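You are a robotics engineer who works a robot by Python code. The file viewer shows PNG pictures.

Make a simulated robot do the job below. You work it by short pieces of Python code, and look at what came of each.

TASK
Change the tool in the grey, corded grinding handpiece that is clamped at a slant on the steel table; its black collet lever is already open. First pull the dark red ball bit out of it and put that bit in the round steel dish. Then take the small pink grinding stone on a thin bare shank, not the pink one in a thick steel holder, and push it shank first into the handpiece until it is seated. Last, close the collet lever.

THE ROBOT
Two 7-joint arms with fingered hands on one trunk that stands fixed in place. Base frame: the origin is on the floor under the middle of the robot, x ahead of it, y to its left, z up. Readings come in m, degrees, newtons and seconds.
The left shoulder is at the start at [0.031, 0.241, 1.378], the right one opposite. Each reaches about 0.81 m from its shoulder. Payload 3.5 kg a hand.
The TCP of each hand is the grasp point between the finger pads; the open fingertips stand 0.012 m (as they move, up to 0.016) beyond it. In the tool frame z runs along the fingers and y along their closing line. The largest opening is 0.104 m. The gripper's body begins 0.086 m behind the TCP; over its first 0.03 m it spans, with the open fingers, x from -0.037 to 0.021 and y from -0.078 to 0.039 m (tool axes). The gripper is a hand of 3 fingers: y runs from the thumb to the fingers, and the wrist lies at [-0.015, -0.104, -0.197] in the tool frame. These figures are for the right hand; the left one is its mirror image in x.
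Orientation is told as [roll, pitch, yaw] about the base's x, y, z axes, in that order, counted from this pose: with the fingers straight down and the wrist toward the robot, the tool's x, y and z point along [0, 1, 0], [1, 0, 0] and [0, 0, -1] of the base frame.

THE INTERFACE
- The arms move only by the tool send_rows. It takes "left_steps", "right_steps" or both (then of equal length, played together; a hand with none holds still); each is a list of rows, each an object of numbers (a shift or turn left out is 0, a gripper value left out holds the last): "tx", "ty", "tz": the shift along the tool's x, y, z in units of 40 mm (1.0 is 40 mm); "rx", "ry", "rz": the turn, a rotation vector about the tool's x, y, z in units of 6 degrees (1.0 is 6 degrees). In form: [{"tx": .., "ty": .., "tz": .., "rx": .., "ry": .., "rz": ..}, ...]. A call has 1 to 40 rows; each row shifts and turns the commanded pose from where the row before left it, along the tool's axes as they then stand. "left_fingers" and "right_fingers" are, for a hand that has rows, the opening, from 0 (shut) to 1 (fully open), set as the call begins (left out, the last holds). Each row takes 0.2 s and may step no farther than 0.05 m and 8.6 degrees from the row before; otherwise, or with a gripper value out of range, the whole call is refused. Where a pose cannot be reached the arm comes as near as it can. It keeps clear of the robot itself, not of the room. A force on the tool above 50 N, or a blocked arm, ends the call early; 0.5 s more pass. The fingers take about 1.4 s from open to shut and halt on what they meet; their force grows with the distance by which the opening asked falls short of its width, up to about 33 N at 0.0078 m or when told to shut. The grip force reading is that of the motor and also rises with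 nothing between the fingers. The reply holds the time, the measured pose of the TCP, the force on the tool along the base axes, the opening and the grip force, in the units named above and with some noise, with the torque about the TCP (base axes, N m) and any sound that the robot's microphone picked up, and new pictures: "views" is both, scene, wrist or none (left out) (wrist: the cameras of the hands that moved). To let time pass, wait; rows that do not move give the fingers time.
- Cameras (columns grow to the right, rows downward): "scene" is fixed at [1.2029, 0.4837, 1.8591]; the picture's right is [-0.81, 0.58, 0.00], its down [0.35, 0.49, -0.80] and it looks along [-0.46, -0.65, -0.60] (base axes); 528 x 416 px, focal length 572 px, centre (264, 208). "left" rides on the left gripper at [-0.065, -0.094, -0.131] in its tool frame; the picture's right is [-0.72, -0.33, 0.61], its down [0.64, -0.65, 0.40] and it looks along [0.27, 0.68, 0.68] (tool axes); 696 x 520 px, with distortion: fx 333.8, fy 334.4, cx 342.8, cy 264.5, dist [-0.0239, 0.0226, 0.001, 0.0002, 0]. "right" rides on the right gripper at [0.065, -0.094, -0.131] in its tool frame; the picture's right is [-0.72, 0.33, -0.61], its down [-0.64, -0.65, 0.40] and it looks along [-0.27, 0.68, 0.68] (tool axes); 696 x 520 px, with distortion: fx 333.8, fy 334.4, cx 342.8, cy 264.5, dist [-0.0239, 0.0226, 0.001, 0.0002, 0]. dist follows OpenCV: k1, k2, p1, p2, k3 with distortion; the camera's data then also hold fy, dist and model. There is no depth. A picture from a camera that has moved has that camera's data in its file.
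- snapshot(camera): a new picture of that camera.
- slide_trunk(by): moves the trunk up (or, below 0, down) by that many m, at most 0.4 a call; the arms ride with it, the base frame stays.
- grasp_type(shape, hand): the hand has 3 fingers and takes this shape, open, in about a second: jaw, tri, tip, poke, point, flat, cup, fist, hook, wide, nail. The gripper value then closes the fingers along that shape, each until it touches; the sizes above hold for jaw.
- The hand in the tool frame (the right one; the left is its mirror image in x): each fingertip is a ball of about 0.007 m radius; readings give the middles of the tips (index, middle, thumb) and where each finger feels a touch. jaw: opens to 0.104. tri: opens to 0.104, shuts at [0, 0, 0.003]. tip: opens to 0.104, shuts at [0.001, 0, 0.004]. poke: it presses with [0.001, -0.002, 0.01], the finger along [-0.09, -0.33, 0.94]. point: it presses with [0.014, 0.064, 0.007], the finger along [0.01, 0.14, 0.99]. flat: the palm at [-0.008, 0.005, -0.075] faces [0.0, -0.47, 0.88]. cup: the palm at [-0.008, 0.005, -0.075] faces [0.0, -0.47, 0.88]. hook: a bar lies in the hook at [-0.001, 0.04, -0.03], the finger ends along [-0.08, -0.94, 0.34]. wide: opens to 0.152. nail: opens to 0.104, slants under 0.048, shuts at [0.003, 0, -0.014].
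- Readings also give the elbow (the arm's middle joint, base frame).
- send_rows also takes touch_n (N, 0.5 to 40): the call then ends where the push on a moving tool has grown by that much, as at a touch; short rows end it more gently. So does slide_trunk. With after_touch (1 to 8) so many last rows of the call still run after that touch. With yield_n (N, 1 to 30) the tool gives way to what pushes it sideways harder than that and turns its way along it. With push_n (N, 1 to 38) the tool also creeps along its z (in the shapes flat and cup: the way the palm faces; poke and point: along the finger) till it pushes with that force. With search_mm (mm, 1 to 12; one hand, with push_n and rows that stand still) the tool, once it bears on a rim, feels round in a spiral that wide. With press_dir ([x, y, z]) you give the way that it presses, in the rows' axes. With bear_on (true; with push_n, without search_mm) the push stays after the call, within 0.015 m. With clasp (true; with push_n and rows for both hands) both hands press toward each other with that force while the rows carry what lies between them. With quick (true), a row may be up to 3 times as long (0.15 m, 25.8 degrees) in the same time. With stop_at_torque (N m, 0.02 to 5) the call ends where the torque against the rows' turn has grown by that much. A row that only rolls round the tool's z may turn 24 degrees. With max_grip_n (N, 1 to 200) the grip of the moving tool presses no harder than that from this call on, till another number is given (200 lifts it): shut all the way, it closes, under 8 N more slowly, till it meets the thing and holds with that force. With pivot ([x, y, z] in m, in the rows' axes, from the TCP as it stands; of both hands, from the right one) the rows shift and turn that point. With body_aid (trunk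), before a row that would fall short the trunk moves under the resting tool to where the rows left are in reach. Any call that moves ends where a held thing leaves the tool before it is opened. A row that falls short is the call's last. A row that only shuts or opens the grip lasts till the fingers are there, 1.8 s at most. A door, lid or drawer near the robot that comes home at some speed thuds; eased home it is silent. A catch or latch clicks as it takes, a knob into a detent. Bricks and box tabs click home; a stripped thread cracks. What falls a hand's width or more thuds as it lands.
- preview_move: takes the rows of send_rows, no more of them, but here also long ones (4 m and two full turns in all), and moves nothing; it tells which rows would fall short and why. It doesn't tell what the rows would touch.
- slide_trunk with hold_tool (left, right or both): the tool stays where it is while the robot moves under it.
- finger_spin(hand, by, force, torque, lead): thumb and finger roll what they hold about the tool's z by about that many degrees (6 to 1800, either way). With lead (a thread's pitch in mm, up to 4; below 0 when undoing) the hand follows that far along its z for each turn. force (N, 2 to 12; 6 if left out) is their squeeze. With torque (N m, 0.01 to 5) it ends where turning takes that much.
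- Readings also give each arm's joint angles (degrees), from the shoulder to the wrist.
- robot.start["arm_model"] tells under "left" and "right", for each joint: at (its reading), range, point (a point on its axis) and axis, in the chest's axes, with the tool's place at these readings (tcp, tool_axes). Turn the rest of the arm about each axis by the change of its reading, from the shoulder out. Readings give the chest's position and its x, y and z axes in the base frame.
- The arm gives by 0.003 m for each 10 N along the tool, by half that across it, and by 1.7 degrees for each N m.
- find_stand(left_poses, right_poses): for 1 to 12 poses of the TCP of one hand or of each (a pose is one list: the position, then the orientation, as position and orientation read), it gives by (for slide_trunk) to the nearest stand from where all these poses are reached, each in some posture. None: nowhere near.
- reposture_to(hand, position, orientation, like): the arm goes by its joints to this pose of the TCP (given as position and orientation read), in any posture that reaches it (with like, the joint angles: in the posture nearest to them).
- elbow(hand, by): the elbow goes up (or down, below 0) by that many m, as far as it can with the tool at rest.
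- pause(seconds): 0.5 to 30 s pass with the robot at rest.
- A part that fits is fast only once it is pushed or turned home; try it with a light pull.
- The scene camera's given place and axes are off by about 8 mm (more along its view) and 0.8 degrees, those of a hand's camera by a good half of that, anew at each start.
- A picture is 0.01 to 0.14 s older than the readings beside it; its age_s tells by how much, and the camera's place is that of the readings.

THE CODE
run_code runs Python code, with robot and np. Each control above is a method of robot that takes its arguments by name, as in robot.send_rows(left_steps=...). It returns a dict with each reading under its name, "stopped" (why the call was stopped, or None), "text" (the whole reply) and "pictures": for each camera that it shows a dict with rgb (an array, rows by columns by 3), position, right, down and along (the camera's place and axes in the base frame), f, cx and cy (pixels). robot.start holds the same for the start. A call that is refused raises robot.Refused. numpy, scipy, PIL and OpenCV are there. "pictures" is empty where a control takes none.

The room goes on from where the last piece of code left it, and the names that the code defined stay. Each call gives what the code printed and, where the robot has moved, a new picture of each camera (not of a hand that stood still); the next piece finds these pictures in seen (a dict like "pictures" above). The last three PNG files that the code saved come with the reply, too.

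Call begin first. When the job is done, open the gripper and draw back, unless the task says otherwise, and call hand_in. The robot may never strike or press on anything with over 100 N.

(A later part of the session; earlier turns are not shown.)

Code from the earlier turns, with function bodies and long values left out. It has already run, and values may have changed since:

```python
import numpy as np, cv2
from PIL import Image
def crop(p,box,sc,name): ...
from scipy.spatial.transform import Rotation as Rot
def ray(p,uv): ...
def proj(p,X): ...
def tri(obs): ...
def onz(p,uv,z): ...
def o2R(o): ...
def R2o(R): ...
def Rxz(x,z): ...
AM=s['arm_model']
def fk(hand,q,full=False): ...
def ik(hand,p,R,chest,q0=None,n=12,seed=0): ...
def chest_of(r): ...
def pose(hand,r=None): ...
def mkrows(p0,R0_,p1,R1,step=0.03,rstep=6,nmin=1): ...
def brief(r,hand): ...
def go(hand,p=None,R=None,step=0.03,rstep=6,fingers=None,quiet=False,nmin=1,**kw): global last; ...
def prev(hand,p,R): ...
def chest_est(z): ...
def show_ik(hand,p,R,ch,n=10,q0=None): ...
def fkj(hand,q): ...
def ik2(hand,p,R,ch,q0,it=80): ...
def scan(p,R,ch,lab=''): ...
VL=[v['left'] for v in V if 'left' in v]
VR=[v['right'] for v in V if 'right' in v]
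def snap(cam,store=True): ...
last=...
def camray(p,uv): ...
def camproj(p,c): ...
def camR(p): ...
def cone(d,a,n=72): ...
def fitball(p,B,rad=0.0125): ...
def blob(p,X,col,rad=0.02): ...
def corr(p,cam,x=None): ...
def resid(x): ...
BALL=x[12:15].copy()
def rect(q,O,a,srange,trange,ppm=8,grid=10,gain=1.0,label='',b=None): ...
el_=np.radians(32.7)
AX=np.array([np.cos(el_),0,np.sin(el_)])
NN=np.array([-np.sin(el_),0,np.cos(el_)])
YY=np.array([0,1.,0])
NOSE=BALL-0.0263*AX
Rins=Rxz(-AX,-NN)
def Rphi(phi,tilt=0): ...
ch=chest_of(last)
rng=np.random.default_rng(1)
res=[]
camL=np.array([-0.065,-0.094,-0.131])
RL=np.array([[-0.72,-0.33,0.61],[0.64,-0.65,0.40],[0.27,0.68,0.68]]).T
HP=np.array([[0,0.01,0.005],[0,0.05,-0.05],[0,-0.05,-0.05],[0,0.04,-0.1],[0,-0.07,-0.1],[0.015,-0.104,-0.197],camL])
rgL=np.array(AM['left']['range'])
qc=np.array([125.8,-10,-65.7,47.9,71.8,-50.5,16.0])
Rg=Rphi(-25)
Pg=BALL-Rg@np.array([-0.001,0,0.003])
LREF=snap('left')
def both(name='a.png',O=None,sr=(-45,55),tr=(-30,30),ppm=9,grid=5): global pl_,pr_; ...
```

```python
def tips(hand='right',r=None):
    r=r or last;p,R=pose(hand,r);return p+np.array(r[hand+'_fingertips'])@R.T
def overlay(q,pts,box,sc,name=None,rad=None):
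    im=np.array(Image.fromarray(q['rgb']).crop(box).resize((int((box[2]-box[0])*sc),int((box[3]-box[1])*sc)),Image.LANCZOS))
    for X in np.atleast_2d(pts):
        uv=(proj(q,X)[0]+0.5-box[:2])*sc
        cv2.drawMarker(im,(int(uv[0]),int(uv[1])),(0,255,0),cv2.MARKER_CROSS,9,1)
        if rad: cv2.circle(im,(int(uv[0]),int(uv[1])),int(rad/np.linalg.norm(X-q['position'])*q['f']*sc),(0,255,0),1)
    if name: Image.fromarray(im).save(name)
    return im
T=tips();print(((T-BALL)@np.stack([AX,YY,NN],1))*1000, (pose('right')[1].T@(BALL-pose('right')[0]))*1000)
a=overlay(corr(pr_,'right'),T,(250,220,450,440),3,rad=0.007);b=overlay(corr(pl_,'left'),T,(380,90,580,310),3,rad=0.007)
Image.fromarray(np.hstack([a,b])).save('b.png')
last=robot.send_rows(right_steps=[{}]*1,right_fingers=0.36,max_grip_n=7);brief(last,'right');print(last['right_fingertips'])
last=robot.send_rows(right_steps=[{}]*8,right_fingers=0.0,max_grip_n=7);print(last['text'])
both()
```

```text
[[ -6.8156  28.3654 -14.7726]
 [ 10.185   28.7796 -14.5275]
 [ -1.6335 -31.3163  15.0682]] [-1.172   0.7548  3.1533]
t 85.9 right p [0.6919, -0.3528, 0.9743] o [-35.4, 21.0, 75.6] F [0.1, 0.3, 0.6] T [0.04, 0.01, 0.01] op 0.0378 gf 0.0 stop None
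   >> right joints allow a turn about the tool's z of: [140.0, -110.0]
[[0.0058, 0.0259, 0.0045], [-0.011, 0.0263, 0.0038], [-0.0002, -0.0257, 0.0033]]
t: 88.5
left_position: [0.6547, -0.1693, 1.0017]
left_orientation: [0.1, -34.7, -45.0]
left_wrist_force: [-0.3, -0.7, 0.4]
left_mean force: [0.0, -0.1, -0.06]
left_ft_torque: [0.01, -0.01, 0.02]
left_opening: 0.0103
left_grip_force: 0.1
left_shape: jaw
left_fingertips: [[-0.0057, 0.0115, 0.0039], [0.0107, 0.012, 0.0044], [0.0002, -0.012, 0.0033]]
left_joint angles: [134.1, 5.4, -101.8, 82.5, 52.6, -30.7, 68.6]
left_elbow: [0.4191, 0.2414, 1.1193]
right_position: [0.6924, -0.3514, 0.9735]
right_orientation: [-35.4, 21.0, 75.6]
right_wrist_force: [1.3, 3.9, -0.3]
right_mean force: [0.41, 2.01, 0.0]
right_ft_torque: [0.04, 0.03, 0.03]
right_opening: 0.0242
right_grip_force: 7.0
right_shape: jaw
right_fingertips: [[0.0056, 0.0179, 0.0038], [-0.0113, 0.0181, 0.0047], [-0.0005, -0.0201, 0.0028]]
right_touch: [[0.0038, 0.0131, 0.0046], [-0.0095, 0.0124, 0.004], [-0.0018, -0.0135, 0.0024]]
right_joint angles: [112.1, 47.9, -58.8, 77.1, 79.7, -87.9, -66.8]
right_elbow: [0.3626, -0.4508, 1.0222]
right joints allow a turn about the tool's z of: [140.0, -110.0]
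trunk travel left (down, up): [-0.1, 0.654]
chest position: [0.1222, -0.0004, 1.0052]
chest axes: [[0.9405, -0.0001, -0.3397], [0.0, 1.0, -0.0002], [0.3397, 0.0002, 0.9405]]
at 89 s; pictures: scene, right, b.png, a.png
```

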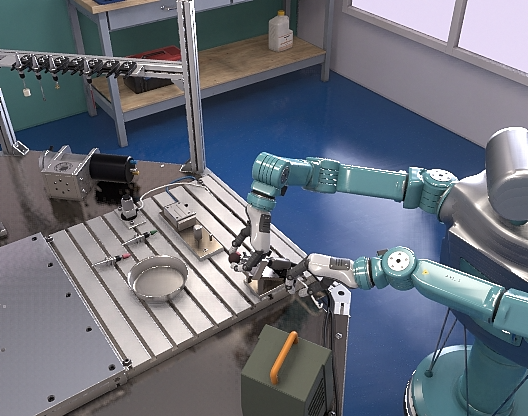

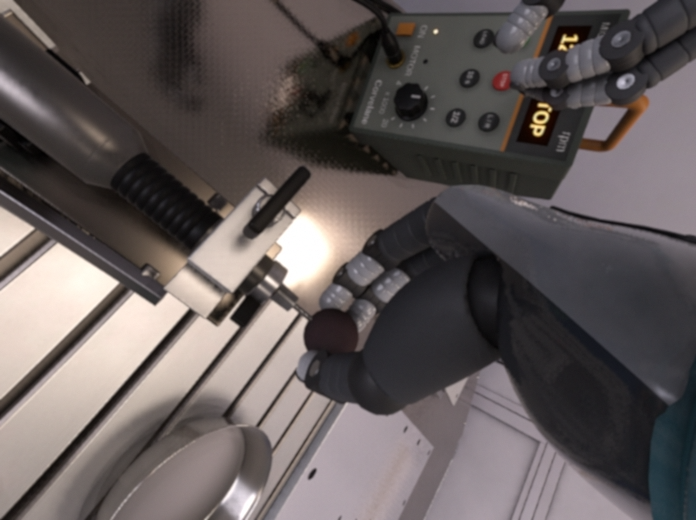

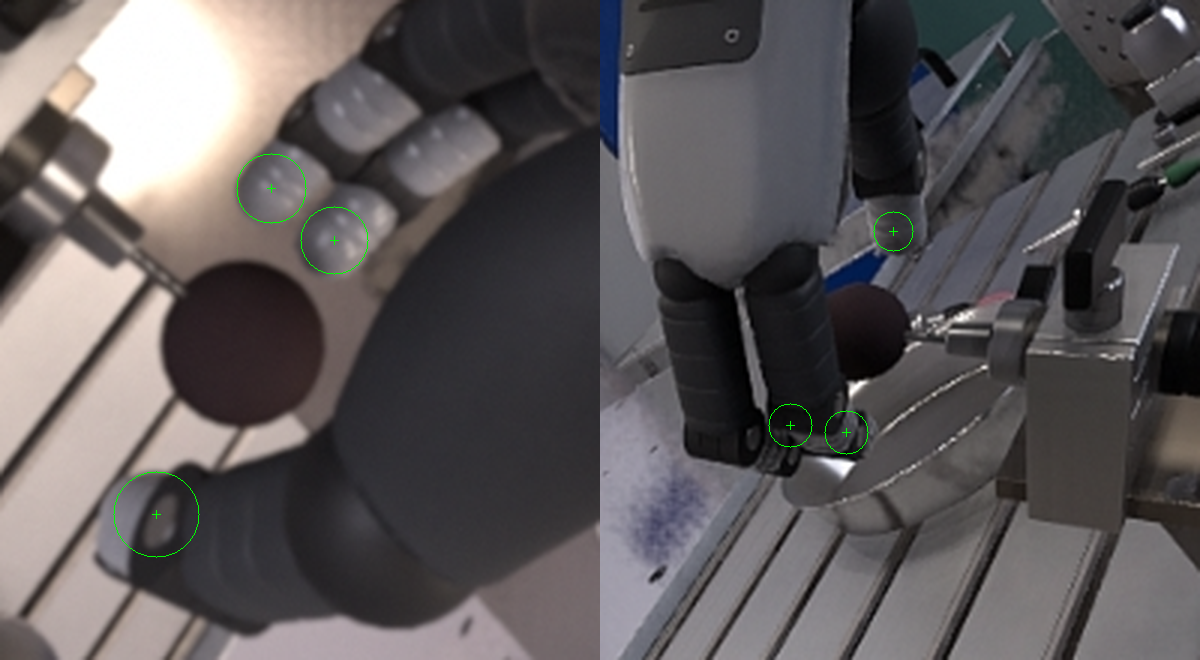

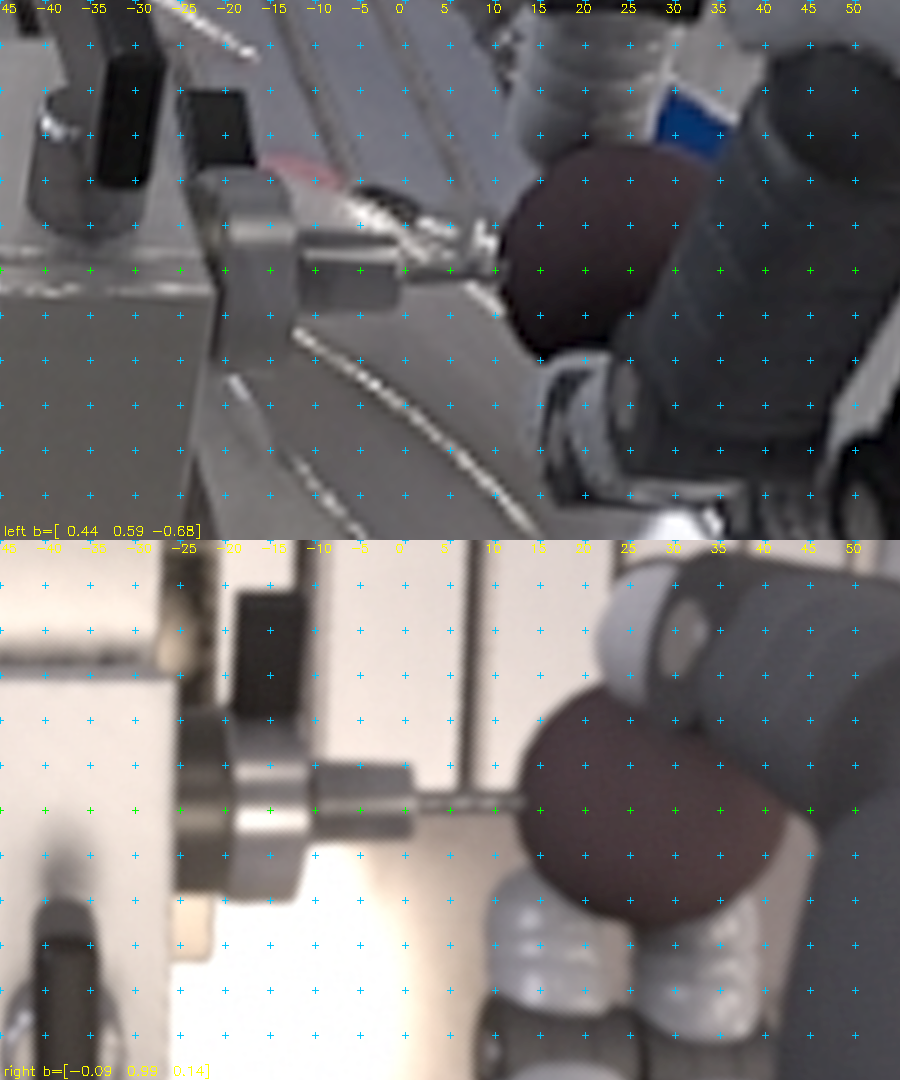

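```python
FR=np.stack([AX,YY,NN],1)
def rel(d,n=1,hand='right',hold=0,quiet=False,**kw):
    global last
    R=pose(hand)[1];dd=R.T@np.array(d,float)/n/0.04
    rows=[dict(tx=float(dd[0]),ty=float(dd[1]),tz=float(dd[2])) for _ in range(n)]+[{} for _ in range(hold)]
    last=robot.send_rows(**{hand+'_steps':rows},**kw)
    if not quiet: st(hand)
    return last
def st(hand='right'):
    r=last;F=np.array(r.get(hand+'_mean force',r[hand+'_wrist_force']))
    print('t',r['t'],'syn',((pose(hand)[0]-NOSE)@FR*1000).round(1),'o',r[hand+'_orientation'],'F(s,y,n)',(F@FR).round(1),'op',r[hand+'_opening'],'gf',r[hand+'_grip_force'],'stop',r['stopped'],'touch',r.get(hand+'_touch'))
    for l in r['text'].split('\n'):
        if not any(l.startswith(k) for k in ('t:','left_','right_','trunk travel','chest ','right joints allow','left joints allow')): print('   >>',l)
last=robot.pause(seconds=1);st()
rel([0,0.0006,0],hold=5,max_grip_n=12,right_fingers=0.0)
rel(AX*0.003,n=3,hold=4)
rel(AX*0.003,n=3,hold=4)
both()
```

```text
t 89.5 syn [24.9  2.1  2.3] o [-35.4, 21.0, 75.6] F(s,y,n) [ 0.8  2.5 -0.3] op 0.0242 gf 7.0 stop None touch [[0.004, 0.0143, 0.0041], [-0.0091, 0.0136, 0.0041], [-0.0011, -0.0133, 0.0025]]
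t 90.9 syn [24.8  2.3  2.5] o [-35.5, 20.9, 75.6] F(s,y,n) [ 0.5  2.3 -0.3] op 0.0213 gf 11.6 stop None touch [[0.0037, 0.0132, 0.0039], [-0.009, 0.0125, 0.004], [-0.0004, -0.0145, 0.0026]]
t 92.4 syn [24.1  1.5  2.8] o [-35.1, 21.0, 75.9] F(s,y,n) [-4.8  2.3  1.3] op 0.0219 gf 12.2 stop None touch [[0.0056, 0.0137, 0.0036], [-0.0091, 0.0127, 0.0042], [0.0002, -0.0134, 0.0035]]
t 93.9 syn [26.5  0.2  2.2] o [-34.9, 21.2, 75.8] F(s,y,n) [-9.8  2.7  2.4] op 0.0212 gf 11.9 stop None touch [[0.0052, 0.0135, 0.0041], [-0.0082, 0.0117, 0.0039], [0.001, -0.0136, 0.0029]]
at 94 s; pictures: scene, a.png
```

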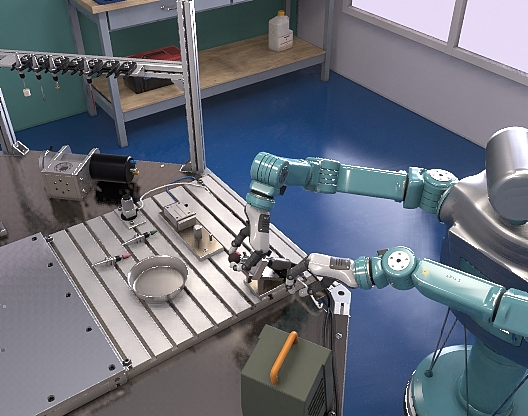

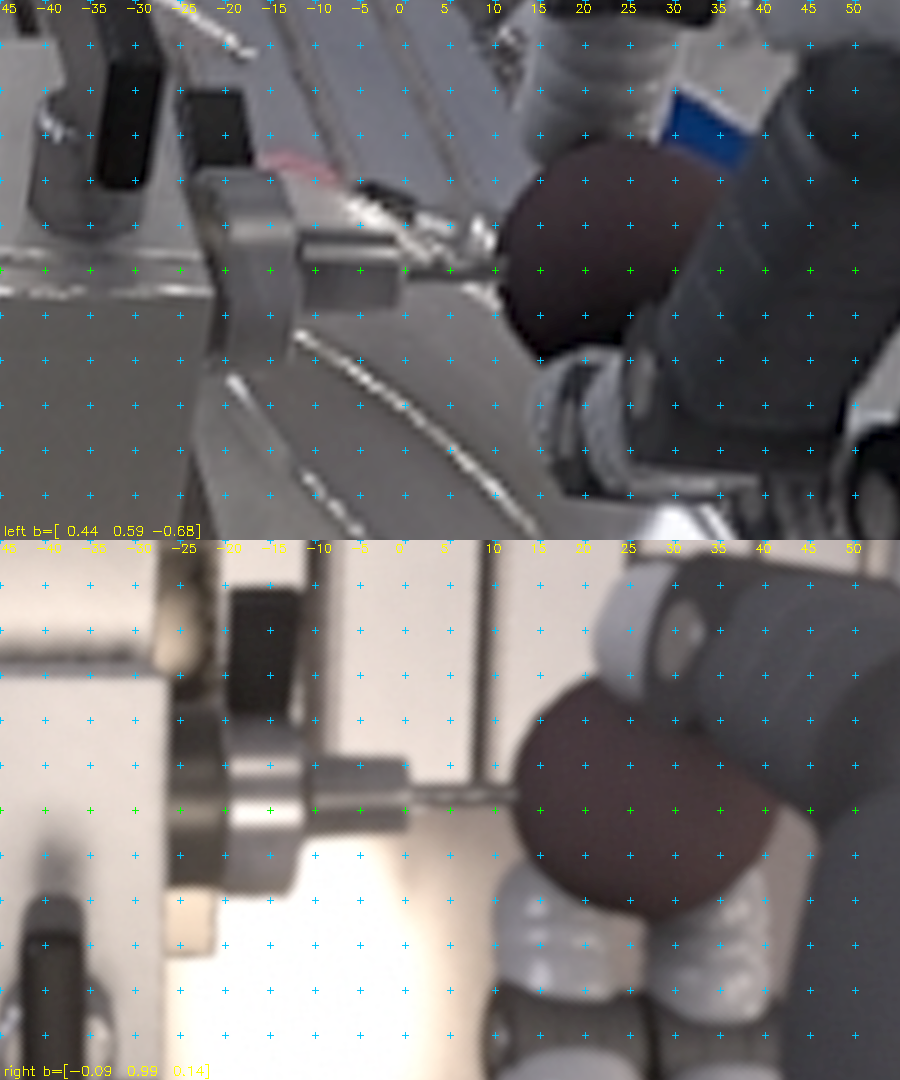

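```python
rel(YY*0.0012+NN*0.001,n=2,hold=6,max_grip_n=18,right_fingers=0.0)
last=robot.pause(seconds=1);st();print(last['right_ft_torque'])
both()
```

```text
t 95.6 syn [26.8  0.3  2.1] o [-34.6, 21.0, 75.9] F(s,y,n) [-8.5 -0.1  1.5] op 0.0212 gf 17.8 stop None touch [[0.0064, 0.0137, 0.0038], [-0.0081, 0.0136, 0.0039], [0.0009, -0.0144, 0.0039]]
t 96.6 syn [26.8  0.4  2.1] o [-34.6, 21.0, 75.9] F(s,y,n) [-8.8 -0.3  1.7] op 0.0212 gf 18.1 stop None touch [[0.0063, 0.0136, 0.0044], [-0.008, 0.0135, 0.004], [0.001, -0.0132, 0.0031]]
[-0.02, 0.01, -0.03]
at 97 s; pictures: scene, a.png
```

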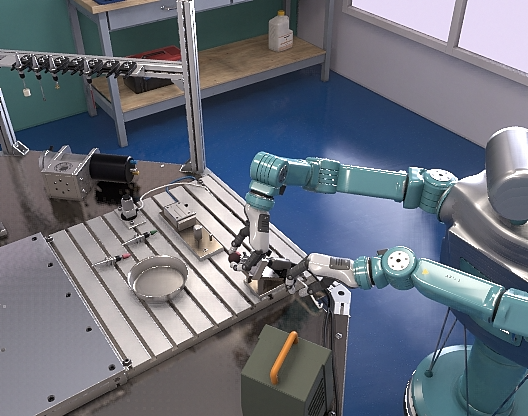

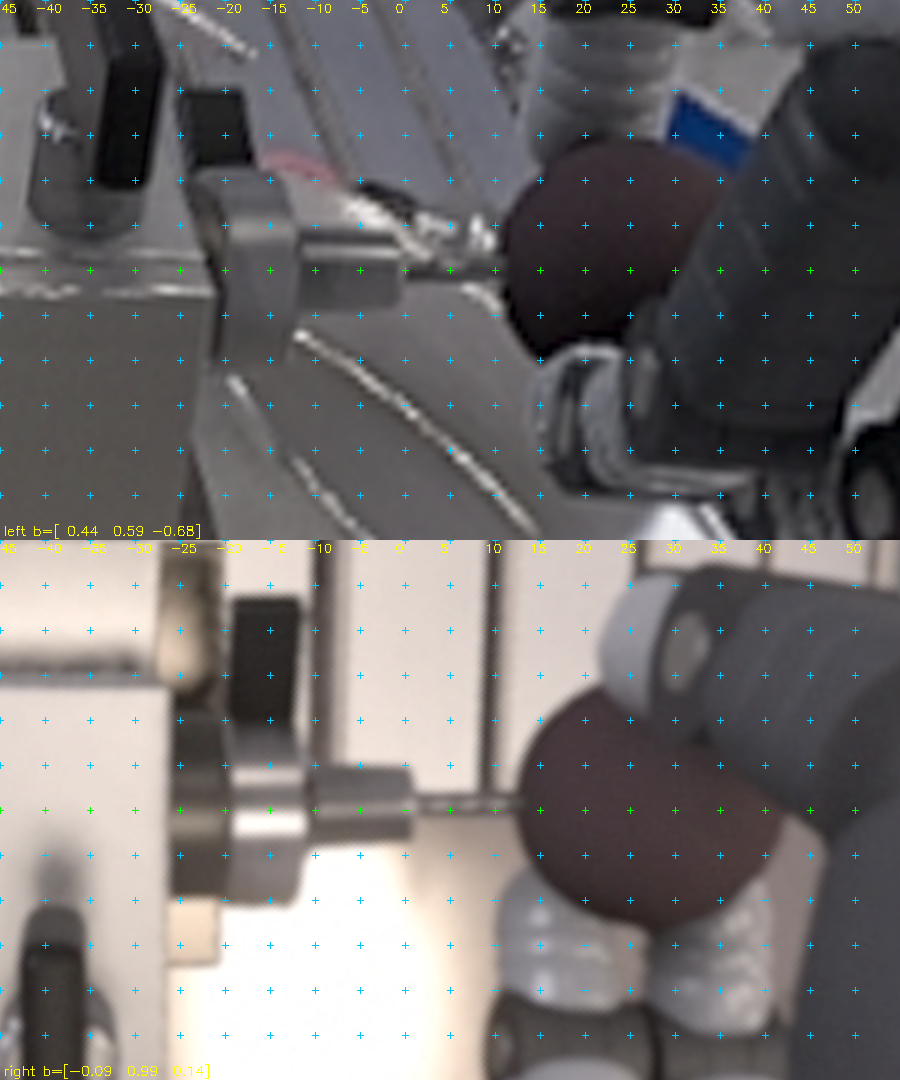

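```python
def Fm():
    return np.array(last.get('right_mean force',last['right_wrist_force']))@FR
for k in range(5):
    F=Fm()
    rel(AX*0.0015+(YY*F[1]+NN*F[2])*0.0003,n=2,hold=5)
    if Fm()[0]<-17 or Fm()[0]>-6: break
both()
```

```text
t 98.1 syn [27.   0.2  2.2] o [-34.5, 20.8, 76.0] F(s,y,n) [-11.8   0.4   1. ] op 0.0212 gf 18.0 stop None touch [[0.0056, 0.0138, 0.0037], [-0.0076, 0.013, 0.004], [0.0007, -0.0145, 0.0027]]
t 99.6 syn [32.9  3.8  4. ] o [-35.2, 20.5, 76.0] F(s,y,n) [-1.4  0.8 -1.7] op 0.0212 gf 18.4 stop None touch [[0.0054, 0.0145, 0.0044], [-0.008, 0.0143, 0.0044], [-0.0011, -0.0139, 0.0029]]
   >> heard: pop
at 100 s; pictures: scene, right, a.png
```

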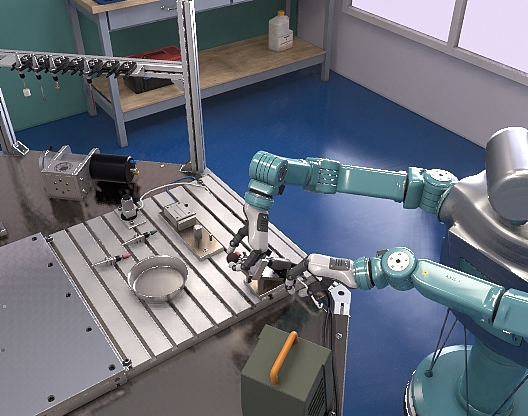

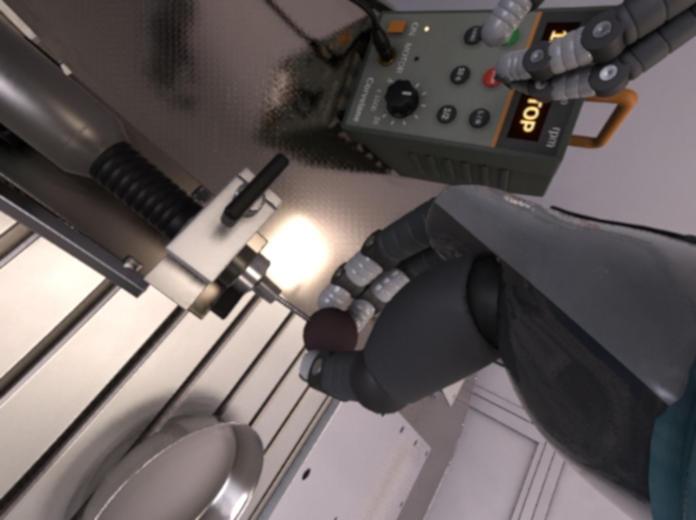

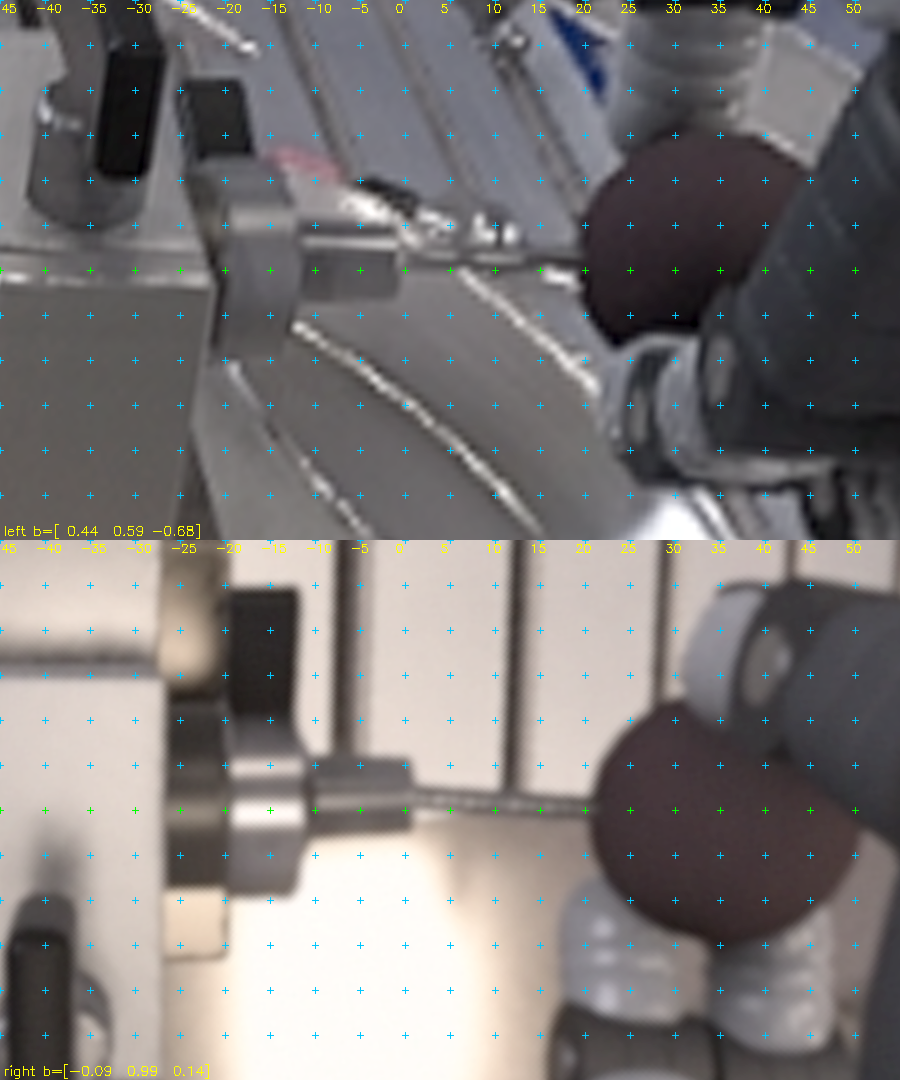

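```python
rel(AX*0.004-YY*0.001-NN*0.001,n=3,hold=3,touch_n=8)
both('b.png',sr=(-30,70))
rel(AX*0.008,n=4,hold=3,touch_n=8)
rel(AX*0.008,n=4,hold=3,touch_n=8)
both(sr=(-30,70))
```

```text
t 101.0 syn [37.7  1.7  3.3] o [-35.2, 20.5, 76.0] F(s,y,n) [-1.4  1.1 -1.3] op 0.0218 gf 17.8 stop None touch [[0.0039, 0.0138, 0.0044], [-0.0092, 0.0137, 0.0037], [-0.0015, -0.0143, 0.0032]]
t 102.6 syn [44.6  1.7  3.5] o [-35.1, 20.7, 76.1] F(s,y,n) [-0.1 -0.2 -0.3] op 0.0218 gf 17.8 stop None touch [[0.0043, 0.0131, 0.0044], [-0.0094, 0.0134, 0.0039], [-0.0017, -0.014, 0.0035]]
t 104.2 syn [52.8  1.2  3.9] o [-35.1, 20.7, 76.1] F(s,y,n) [-0.2 -0.2 -0.2] op 0.0218 gf 18.2 stop None touch [[0.0035, 0.0129, 0.0041], [-0.0093, 0.0128, 0.0026], [-0.0016, -0.0153, 0.0033]]
at 104 s; pictures: scene, right, b.png, a.png
```

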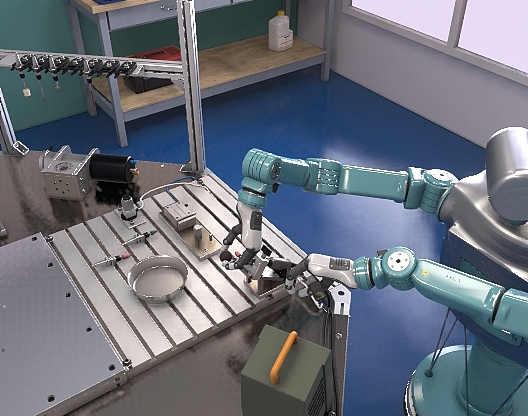

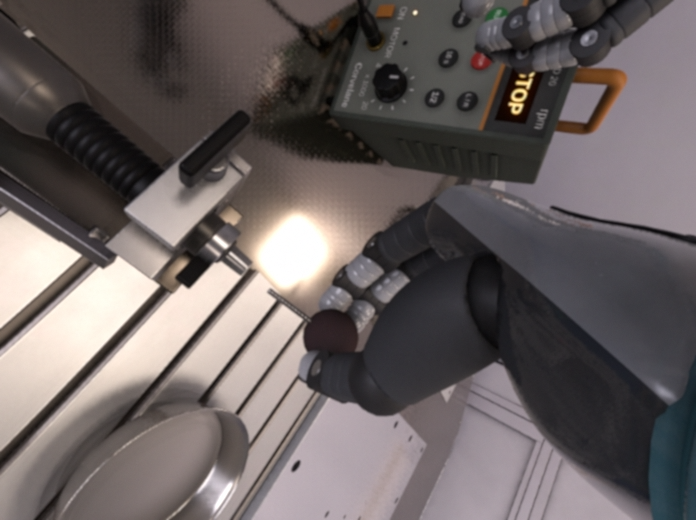

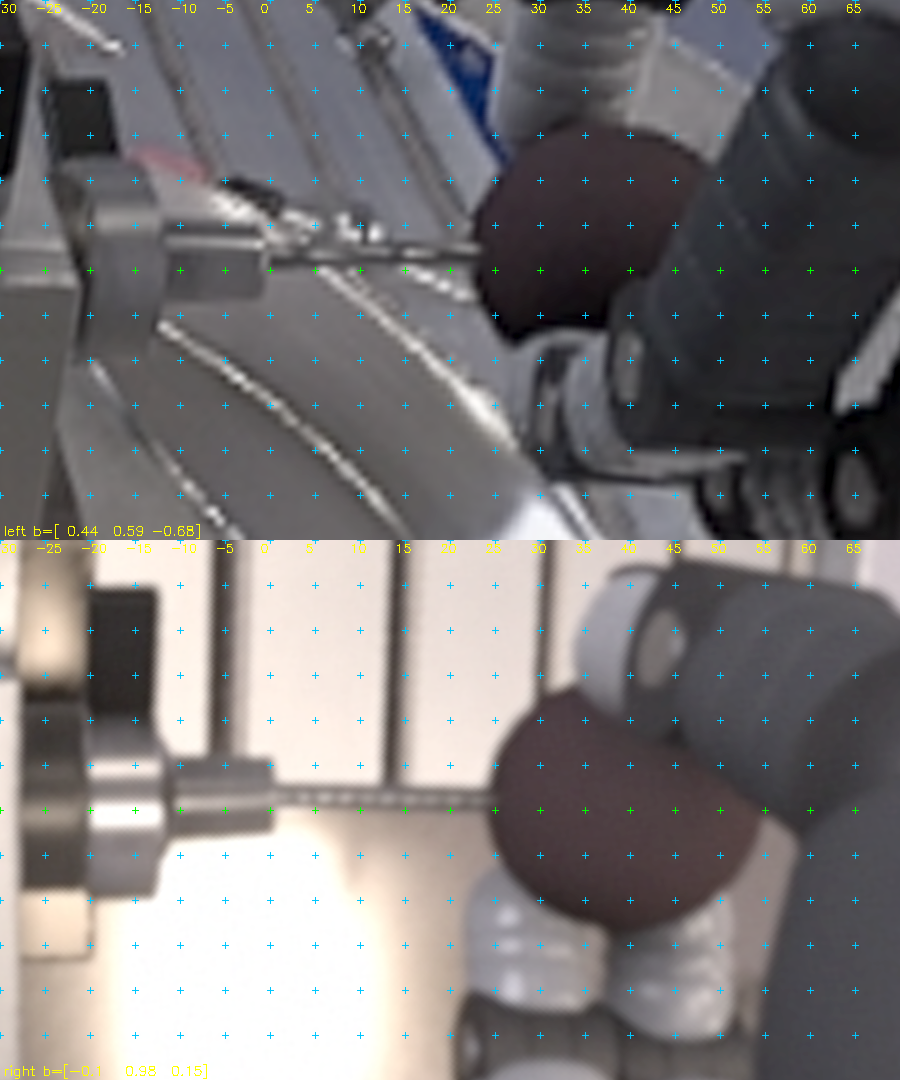

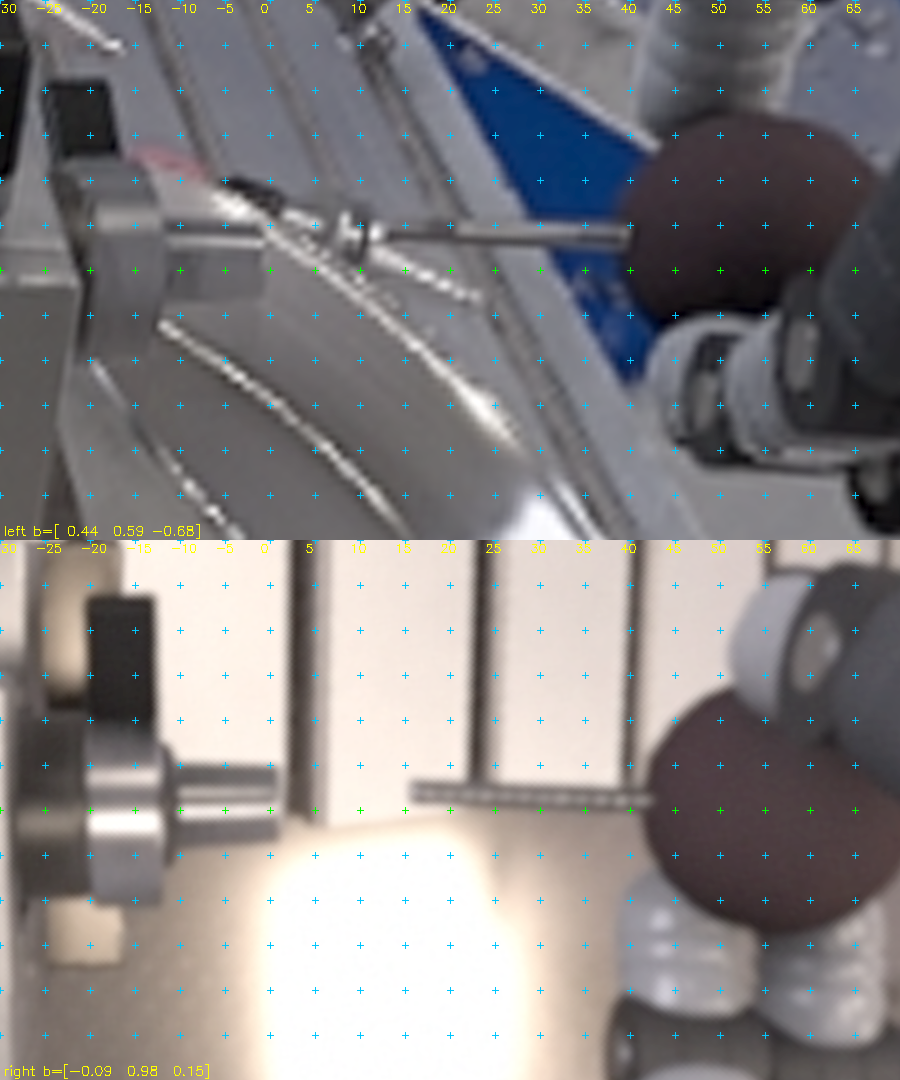

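```python
rel([0.005,-0.02,0.03],n=4)
def top(q,O,half=80,ppm=3.5,label='',grid=10,gain=1.2): return rect(q,np.array(O),[1,0,0],(-half,half),(-half,half),ppm,grid,gain,label,b=np.array([0,-1.,0]))
D0=[0.815,-0.505,0.86]
ims=[top(corr(p,c),D0,label=c) for p,c in [(VL[5],'left'),(VR[13],'right'),(VR[-2],'right'),(seen['right'],'right')]]
Image.fromarray(np.vstack([np.hstack(ims[:2]),np.hstack(ims[2:])])).save('a.png')
```

```text
t 105.4 syn [ 72.2 -18.   27.8] o [-35.1, 20.7, 76.1] F(s,y,n) [ 0.3  0.2 -0.2] op 0.0218 gf 17.8 stop None touch [[0.0046, 0.0127, 0.0047], [-0.0081, 0.0125, 0.003], [0.0003, -0.0151, 0.003]]
at 105 s; pictures: scene, right, a.png
```

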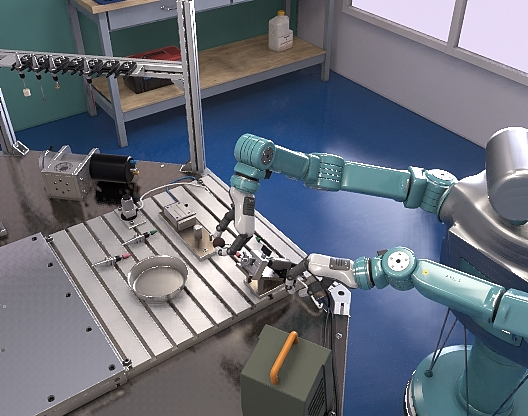

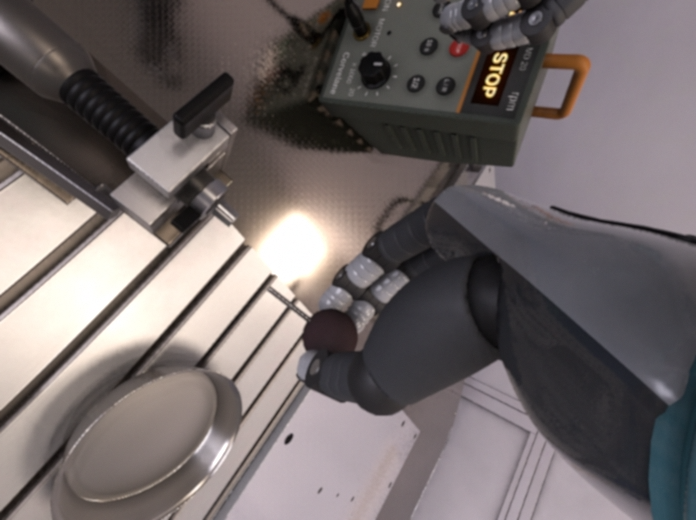

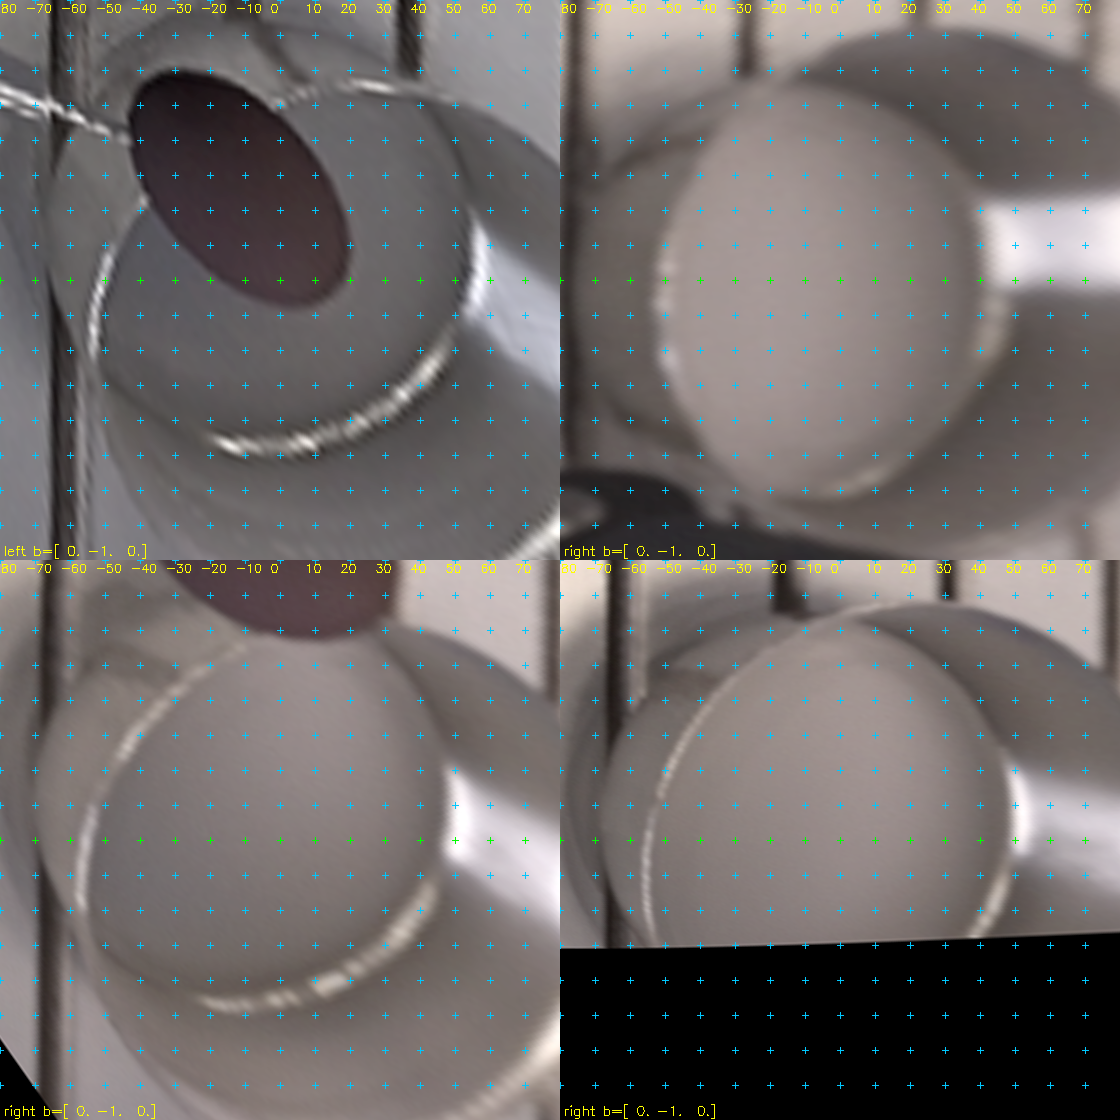

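```python
VR.append(seen['right'])
rows=[]
for z in (0.834,0.866):
    rows.append(np.hstack([top(corr(p,c),[0.83,-0.515,z],100,1.8,c+str(z),20) for p,c in [(VL[5],'left'),(VL[8],'left'),(VR[13],'right'),(VR[-1],'right')]]))
Image.fromarray(np.vstack(rows)).save('a.png')
```

```text
at 105 s; pictures: a.png
```

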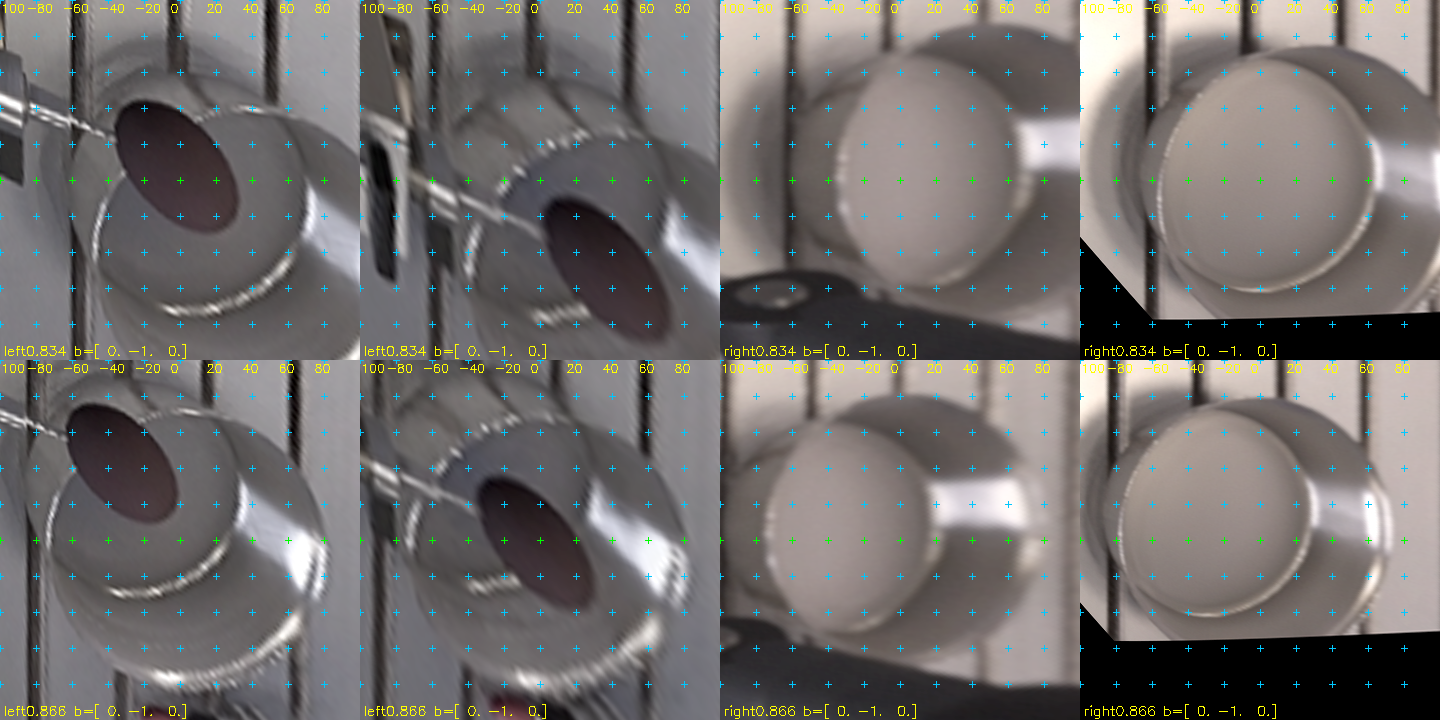

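```python
ch=chest_of(last)
for o in [(0,-12,-20),(0,-16,-20),(0,-20,-20)]:
    for z in (0.92,0.851):
        e,q,mg,el=ik2('right',[0.828,-0.514,z],o2R(o),ch,[94,49,-58,56,47,-41,27]);print(o,z,round(e,1),q.round(),round(mg),el.round(2))
p0,R0_=pose('right')
W=[([0.76,-0.44,1.0],o2R([-12,-8,25])),([0.81,-0.505,0.93],o2R([0,-17,-20])),([0.828,-0.514,0.855],o2R([0,-17,-20]))]
def prevpath(hand,W):
    p0,R0_=pose(hand);rows=[]
    for p1,R1 in W:
        rows+=mkrows(p0,R0_,np.array(p1),R1,0.04,8);p0,R0_=np.array(p1),R1
    print(len(rows),robot.preview_move(**{hand+'_steps':rows})['text'])
prevpath('right',W)
```

```text
(0, -12, -20) 0.92 23.9 [116.  31. -69.  17.  63. -53.   6.] 15 [ 0.42 -0.34  1.05]
(0, -12, -20) 0.851 18.5 [109.  31. -74.  17.  69. -45.   7.] 15 [ 0.43 -0.34  1.01]
(0, -16, -20) 0.92 10.1 [115.  33. -72.  21.  64. -49.   9.] 19 [ 0.42 -0.35  1.04]
(0, -16, -20) 0.851 2.5 [108.  28. -54.  11.  53. -41.   2.] 9 [ 0.42 -0.36  1.  ]
(0, -20, -20) 0.92 0.0 [111.  33. -57.  24.  51. -47.  10.] 22 [ 0.41 -0.39  1.02]
(0, -20, -20) 0.851 0.0 [102.  36. -58.  31.  50. -42.  16.] 29 [ 0.4  -0.4   0.98]
17 right hand would fall short: row 17 (row 17: the arm is stretched; short by 0.015 m and 0.0 degrees; the last pose is in reach with the trunk moved by -0.05 m; with body_aid the robot looks for a place from which the rows are in reach)
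right fingertips at the last pose, as now bent (base frame): [[0.849, -0.515, 0.857], [0.843, -0.531, 0.857], [0.813, -0.509, 0.847]]
at 105 s; pictures: scene
```

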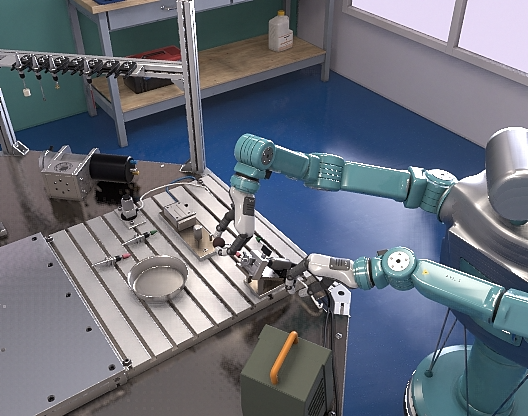

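```python
last=robot.slide_trunk(by=-0.06,hold_tool='both');print(last['text'])
W=[([0.76,-0.44,1.0],o2R([-12,-8,25])),([0.815,-0.508,0.93],o2R([0,-15,-20])),([0.83,-0.514,0.85],o2R([0,-15,-20]))]
prevpath('right',W)
```

```text
t: 107.1
left_position: [0.6538, -0.1694, 1.0029]
left_orientation: [0.2, -35.1, -45.0]
left_wrist_force: [0.5, -0.4, -0.8]
left_ft_torque: [0.0, 0.01, 0.03]
left_opening: 0.0103
left_grip_force: 0.2
left_shape: jaw
left_fingertips: [[-0.0057, 0.0115, 0.0039], [0.0107, 0.012, 0.0044], [0.0002, -0.012, 0.0033]]
left_joint angles: [146.1, 6.2, -98.8, 84.3, 62.5, -34.1, 64.1]
left_elbow: [0.4308, 0.2426, 1.0916]
right_position: [0.7218, -0.3726, 1.0206]
right_orientation: [-35.5, 20.8, 75.9]
right_wrist_force: [-0.1, -0.4, -0.5]
right_ft_torque: [0.0, 0.0, 0.02]
right_opening: 0.0218
right_grip_force: 17.9
right_shape: jaw
right_fingertips: [[0.0056, 0.0172, 0.004], [-0.0107, 0.0172, 0.004], [0.0, -0.0196, 0.0026]]
right_touch: [[0.004, 0.0128, 0.0045], [-0.009, 0.0127, 0.0024], [-0.0008, -0.0142, 0.0031]]
right_joint angles: [132.5, 38.2, -57.6, 54.3, 78.7, -98.6, -77.6]
right_elbow: [0.4028, -0.4099, 1.0323]
trunk travel left (down, up): [-0.04, 0.714]
chest position: [0.1499, -0.0005, 0.9475]
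chest axes: [[0.909, 0.0, -0.4169], [0.0, 1.0, 0.0], [0.4169, 0.0, 0.909]]
18 every row is in reach
right fingertips at the last pose, as now bent (base frame): [[0.847, -0.513, 0.85], [0.841, -0.529, 0.85], [0.811, -0.507, 0.841]]
at 107 s; pictures: scene
```

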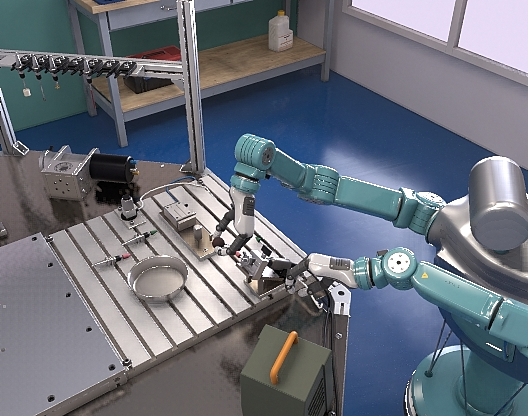

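```python
go('right',*W[0],step=0.025,rstep=5)
go('right',[0.825,-0.514,0.93],W[1][1],step=0.025,rstep=5)
pl_=snap('left',False);Image.fromarray(pl_['rgb']).save('a.png')
```

```text
t 110.1 right p [0.7578, -0.4395, 0.9995] o [-11.9, -7.8, 25.3] F [-0.2, 0.6, -0.4] T [0.01, 0.0, 0.0] op 0.0213 gf 12.8 stop None
   >> right_touch: [[0.0049, 0.0127, 0.0043], [-0.0082, 0.0113, 0.0039], [0.0, -0.0152, 0.0036]]
   >> right joints allow a turn about the tool's z of: [110.0, 0.0]
   err mm [-2.2  0.5 -0.5] deg 0.39 q [130.4, 38.3, -51.8, 36.6, 70.3, -83.4, -33.6] elb [0.4027, -0.4126, 1.0253]
t 112.4 right p [0.8259, -0.5138, 0.9305] o [0.1, -15.2, -20.2] F [0.1, 0.3, -0.5] T [-0.02, 0.0, 0.02] op 0.0214 gf 12.3 stop None
   >> right_touch: [[0.0051, 0.0127, 0.0039], [-0.0077, 0.0118, 0.0041], [0.0002, -0.0158, 0.0031]]
   >> right joints allow a turn about the tool's z of: [20.0, 0.0]
   err mm [0.9 0.2 0.5] deg 0.28 q [126.2, 31.1, -55.5, 18.1, 50.5, -59.2, 3.7] elb [0.4302, -0.3749, 1.0066]
at 112 s; pictures: scene, right, a.png
```

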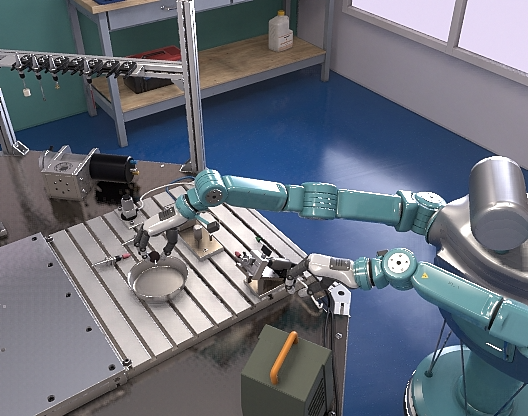

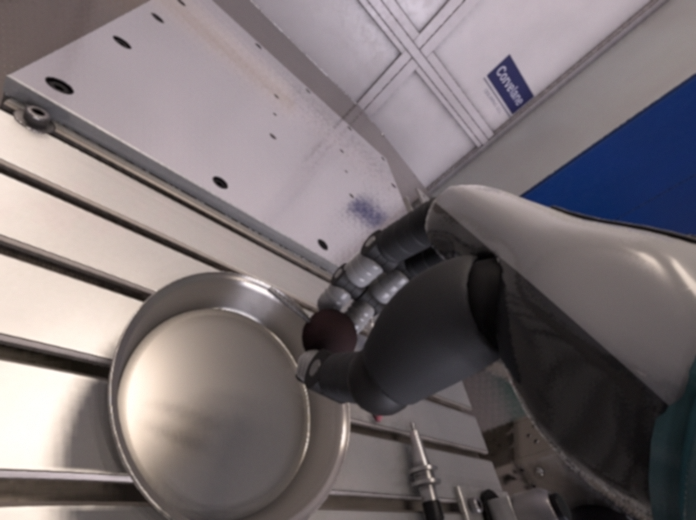

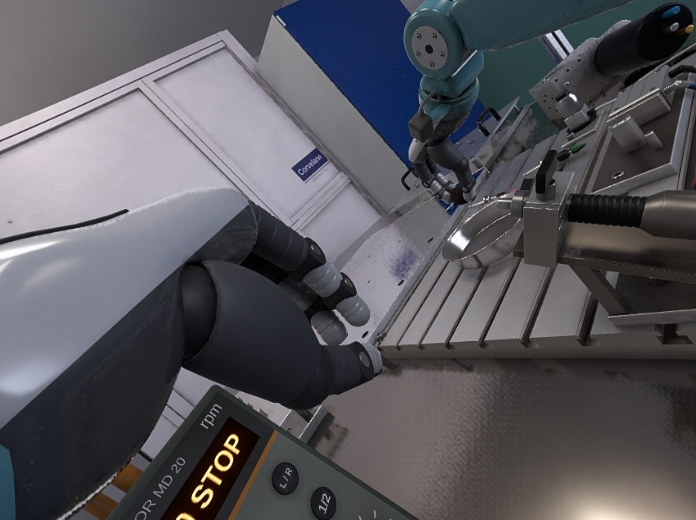

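```python
go('right',[0.828,-0.514,0.875],o2R([0,-16,-20]),step=0.01,touch_n=4)
if not last['stopped']:
    rel([0,0,-0.03],n=20,touch_n=2.5);brief(last,'right')
pl_=snap('left',False);crop(pl_,(400,0,696,300),3,'a.png')
```

```text
t 115.2 right p [0.8265, -0.5128, 0.876] o [-0.1, -15.6, -20.2] F [0.5, 1.5, 0.5] T [0.02, 0.02, 0.02] op 0.0214 gf 12.3 stop None
   >> right_touch: [[0.0049, 0.0132, 0.0045], [-0.0085, 0.0116, 0.0036], [-0.0004, -0.0154, 0.0026]]
   >> right joints allow a turn about the tool's z of: [40.0, -10.0]
   err mm [-1.5  1.2  1. ] deg 0.47 q [117.9, 40.9, -63.5, 37.7, 54.9, -57.5, 15.6] elb [0.4149, -0.4195, 0.9564]
t 118.1 syn [  77.3 -159.7 -164. ] o [-0.1, -15.5, -20.2] F(s,y,n) [-0.1 -1.   1.4] op 0.0216 gf 14.6 stop stopped in row 12 (right hand): the force on the tool changed by as much as was asked; the commanded pose now lies on the row's line, as far along as the tool got touch [[0.0042, 0.0136, 0.0044], [-0.0075, 0.0123, 0.0043], [0.001, -0.0149, 0.0029]]
   >> stopped in row 12 (right hand): the force on the tool changed by as much as was asked; the commanded pose now lies on the row's line, as far along as the tool got
t 118.1 right p [0.8263, -0.5133, 0.8618] o [-0.1, -15.5, -20.2] F [-0.8, -1.0, 1.1] T [0.01, 0.04, -0.03] op 0.0216 gf 14.6 stop stopped in row 12 (right hand): the force on the tool changed by as much as was asked; the commanded pose now lies on the row's line, as far along as the tool got
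   >> right_touch: [[0.0042, 0.0136, 0.0044], [-0.0075, 0.0123, 0.0043], [0.001, -0.0149, 0.0029]]
   >> right joints allow a turn about the tool's z of: [40.0, -20.0]
   >> stopped in row 12 (right hand): the force on the tool changed by as much as was asked; the commanded pose now lies on the row's line, as far along as the tool got
at 118 s; pictures: scene, right, a.png
```

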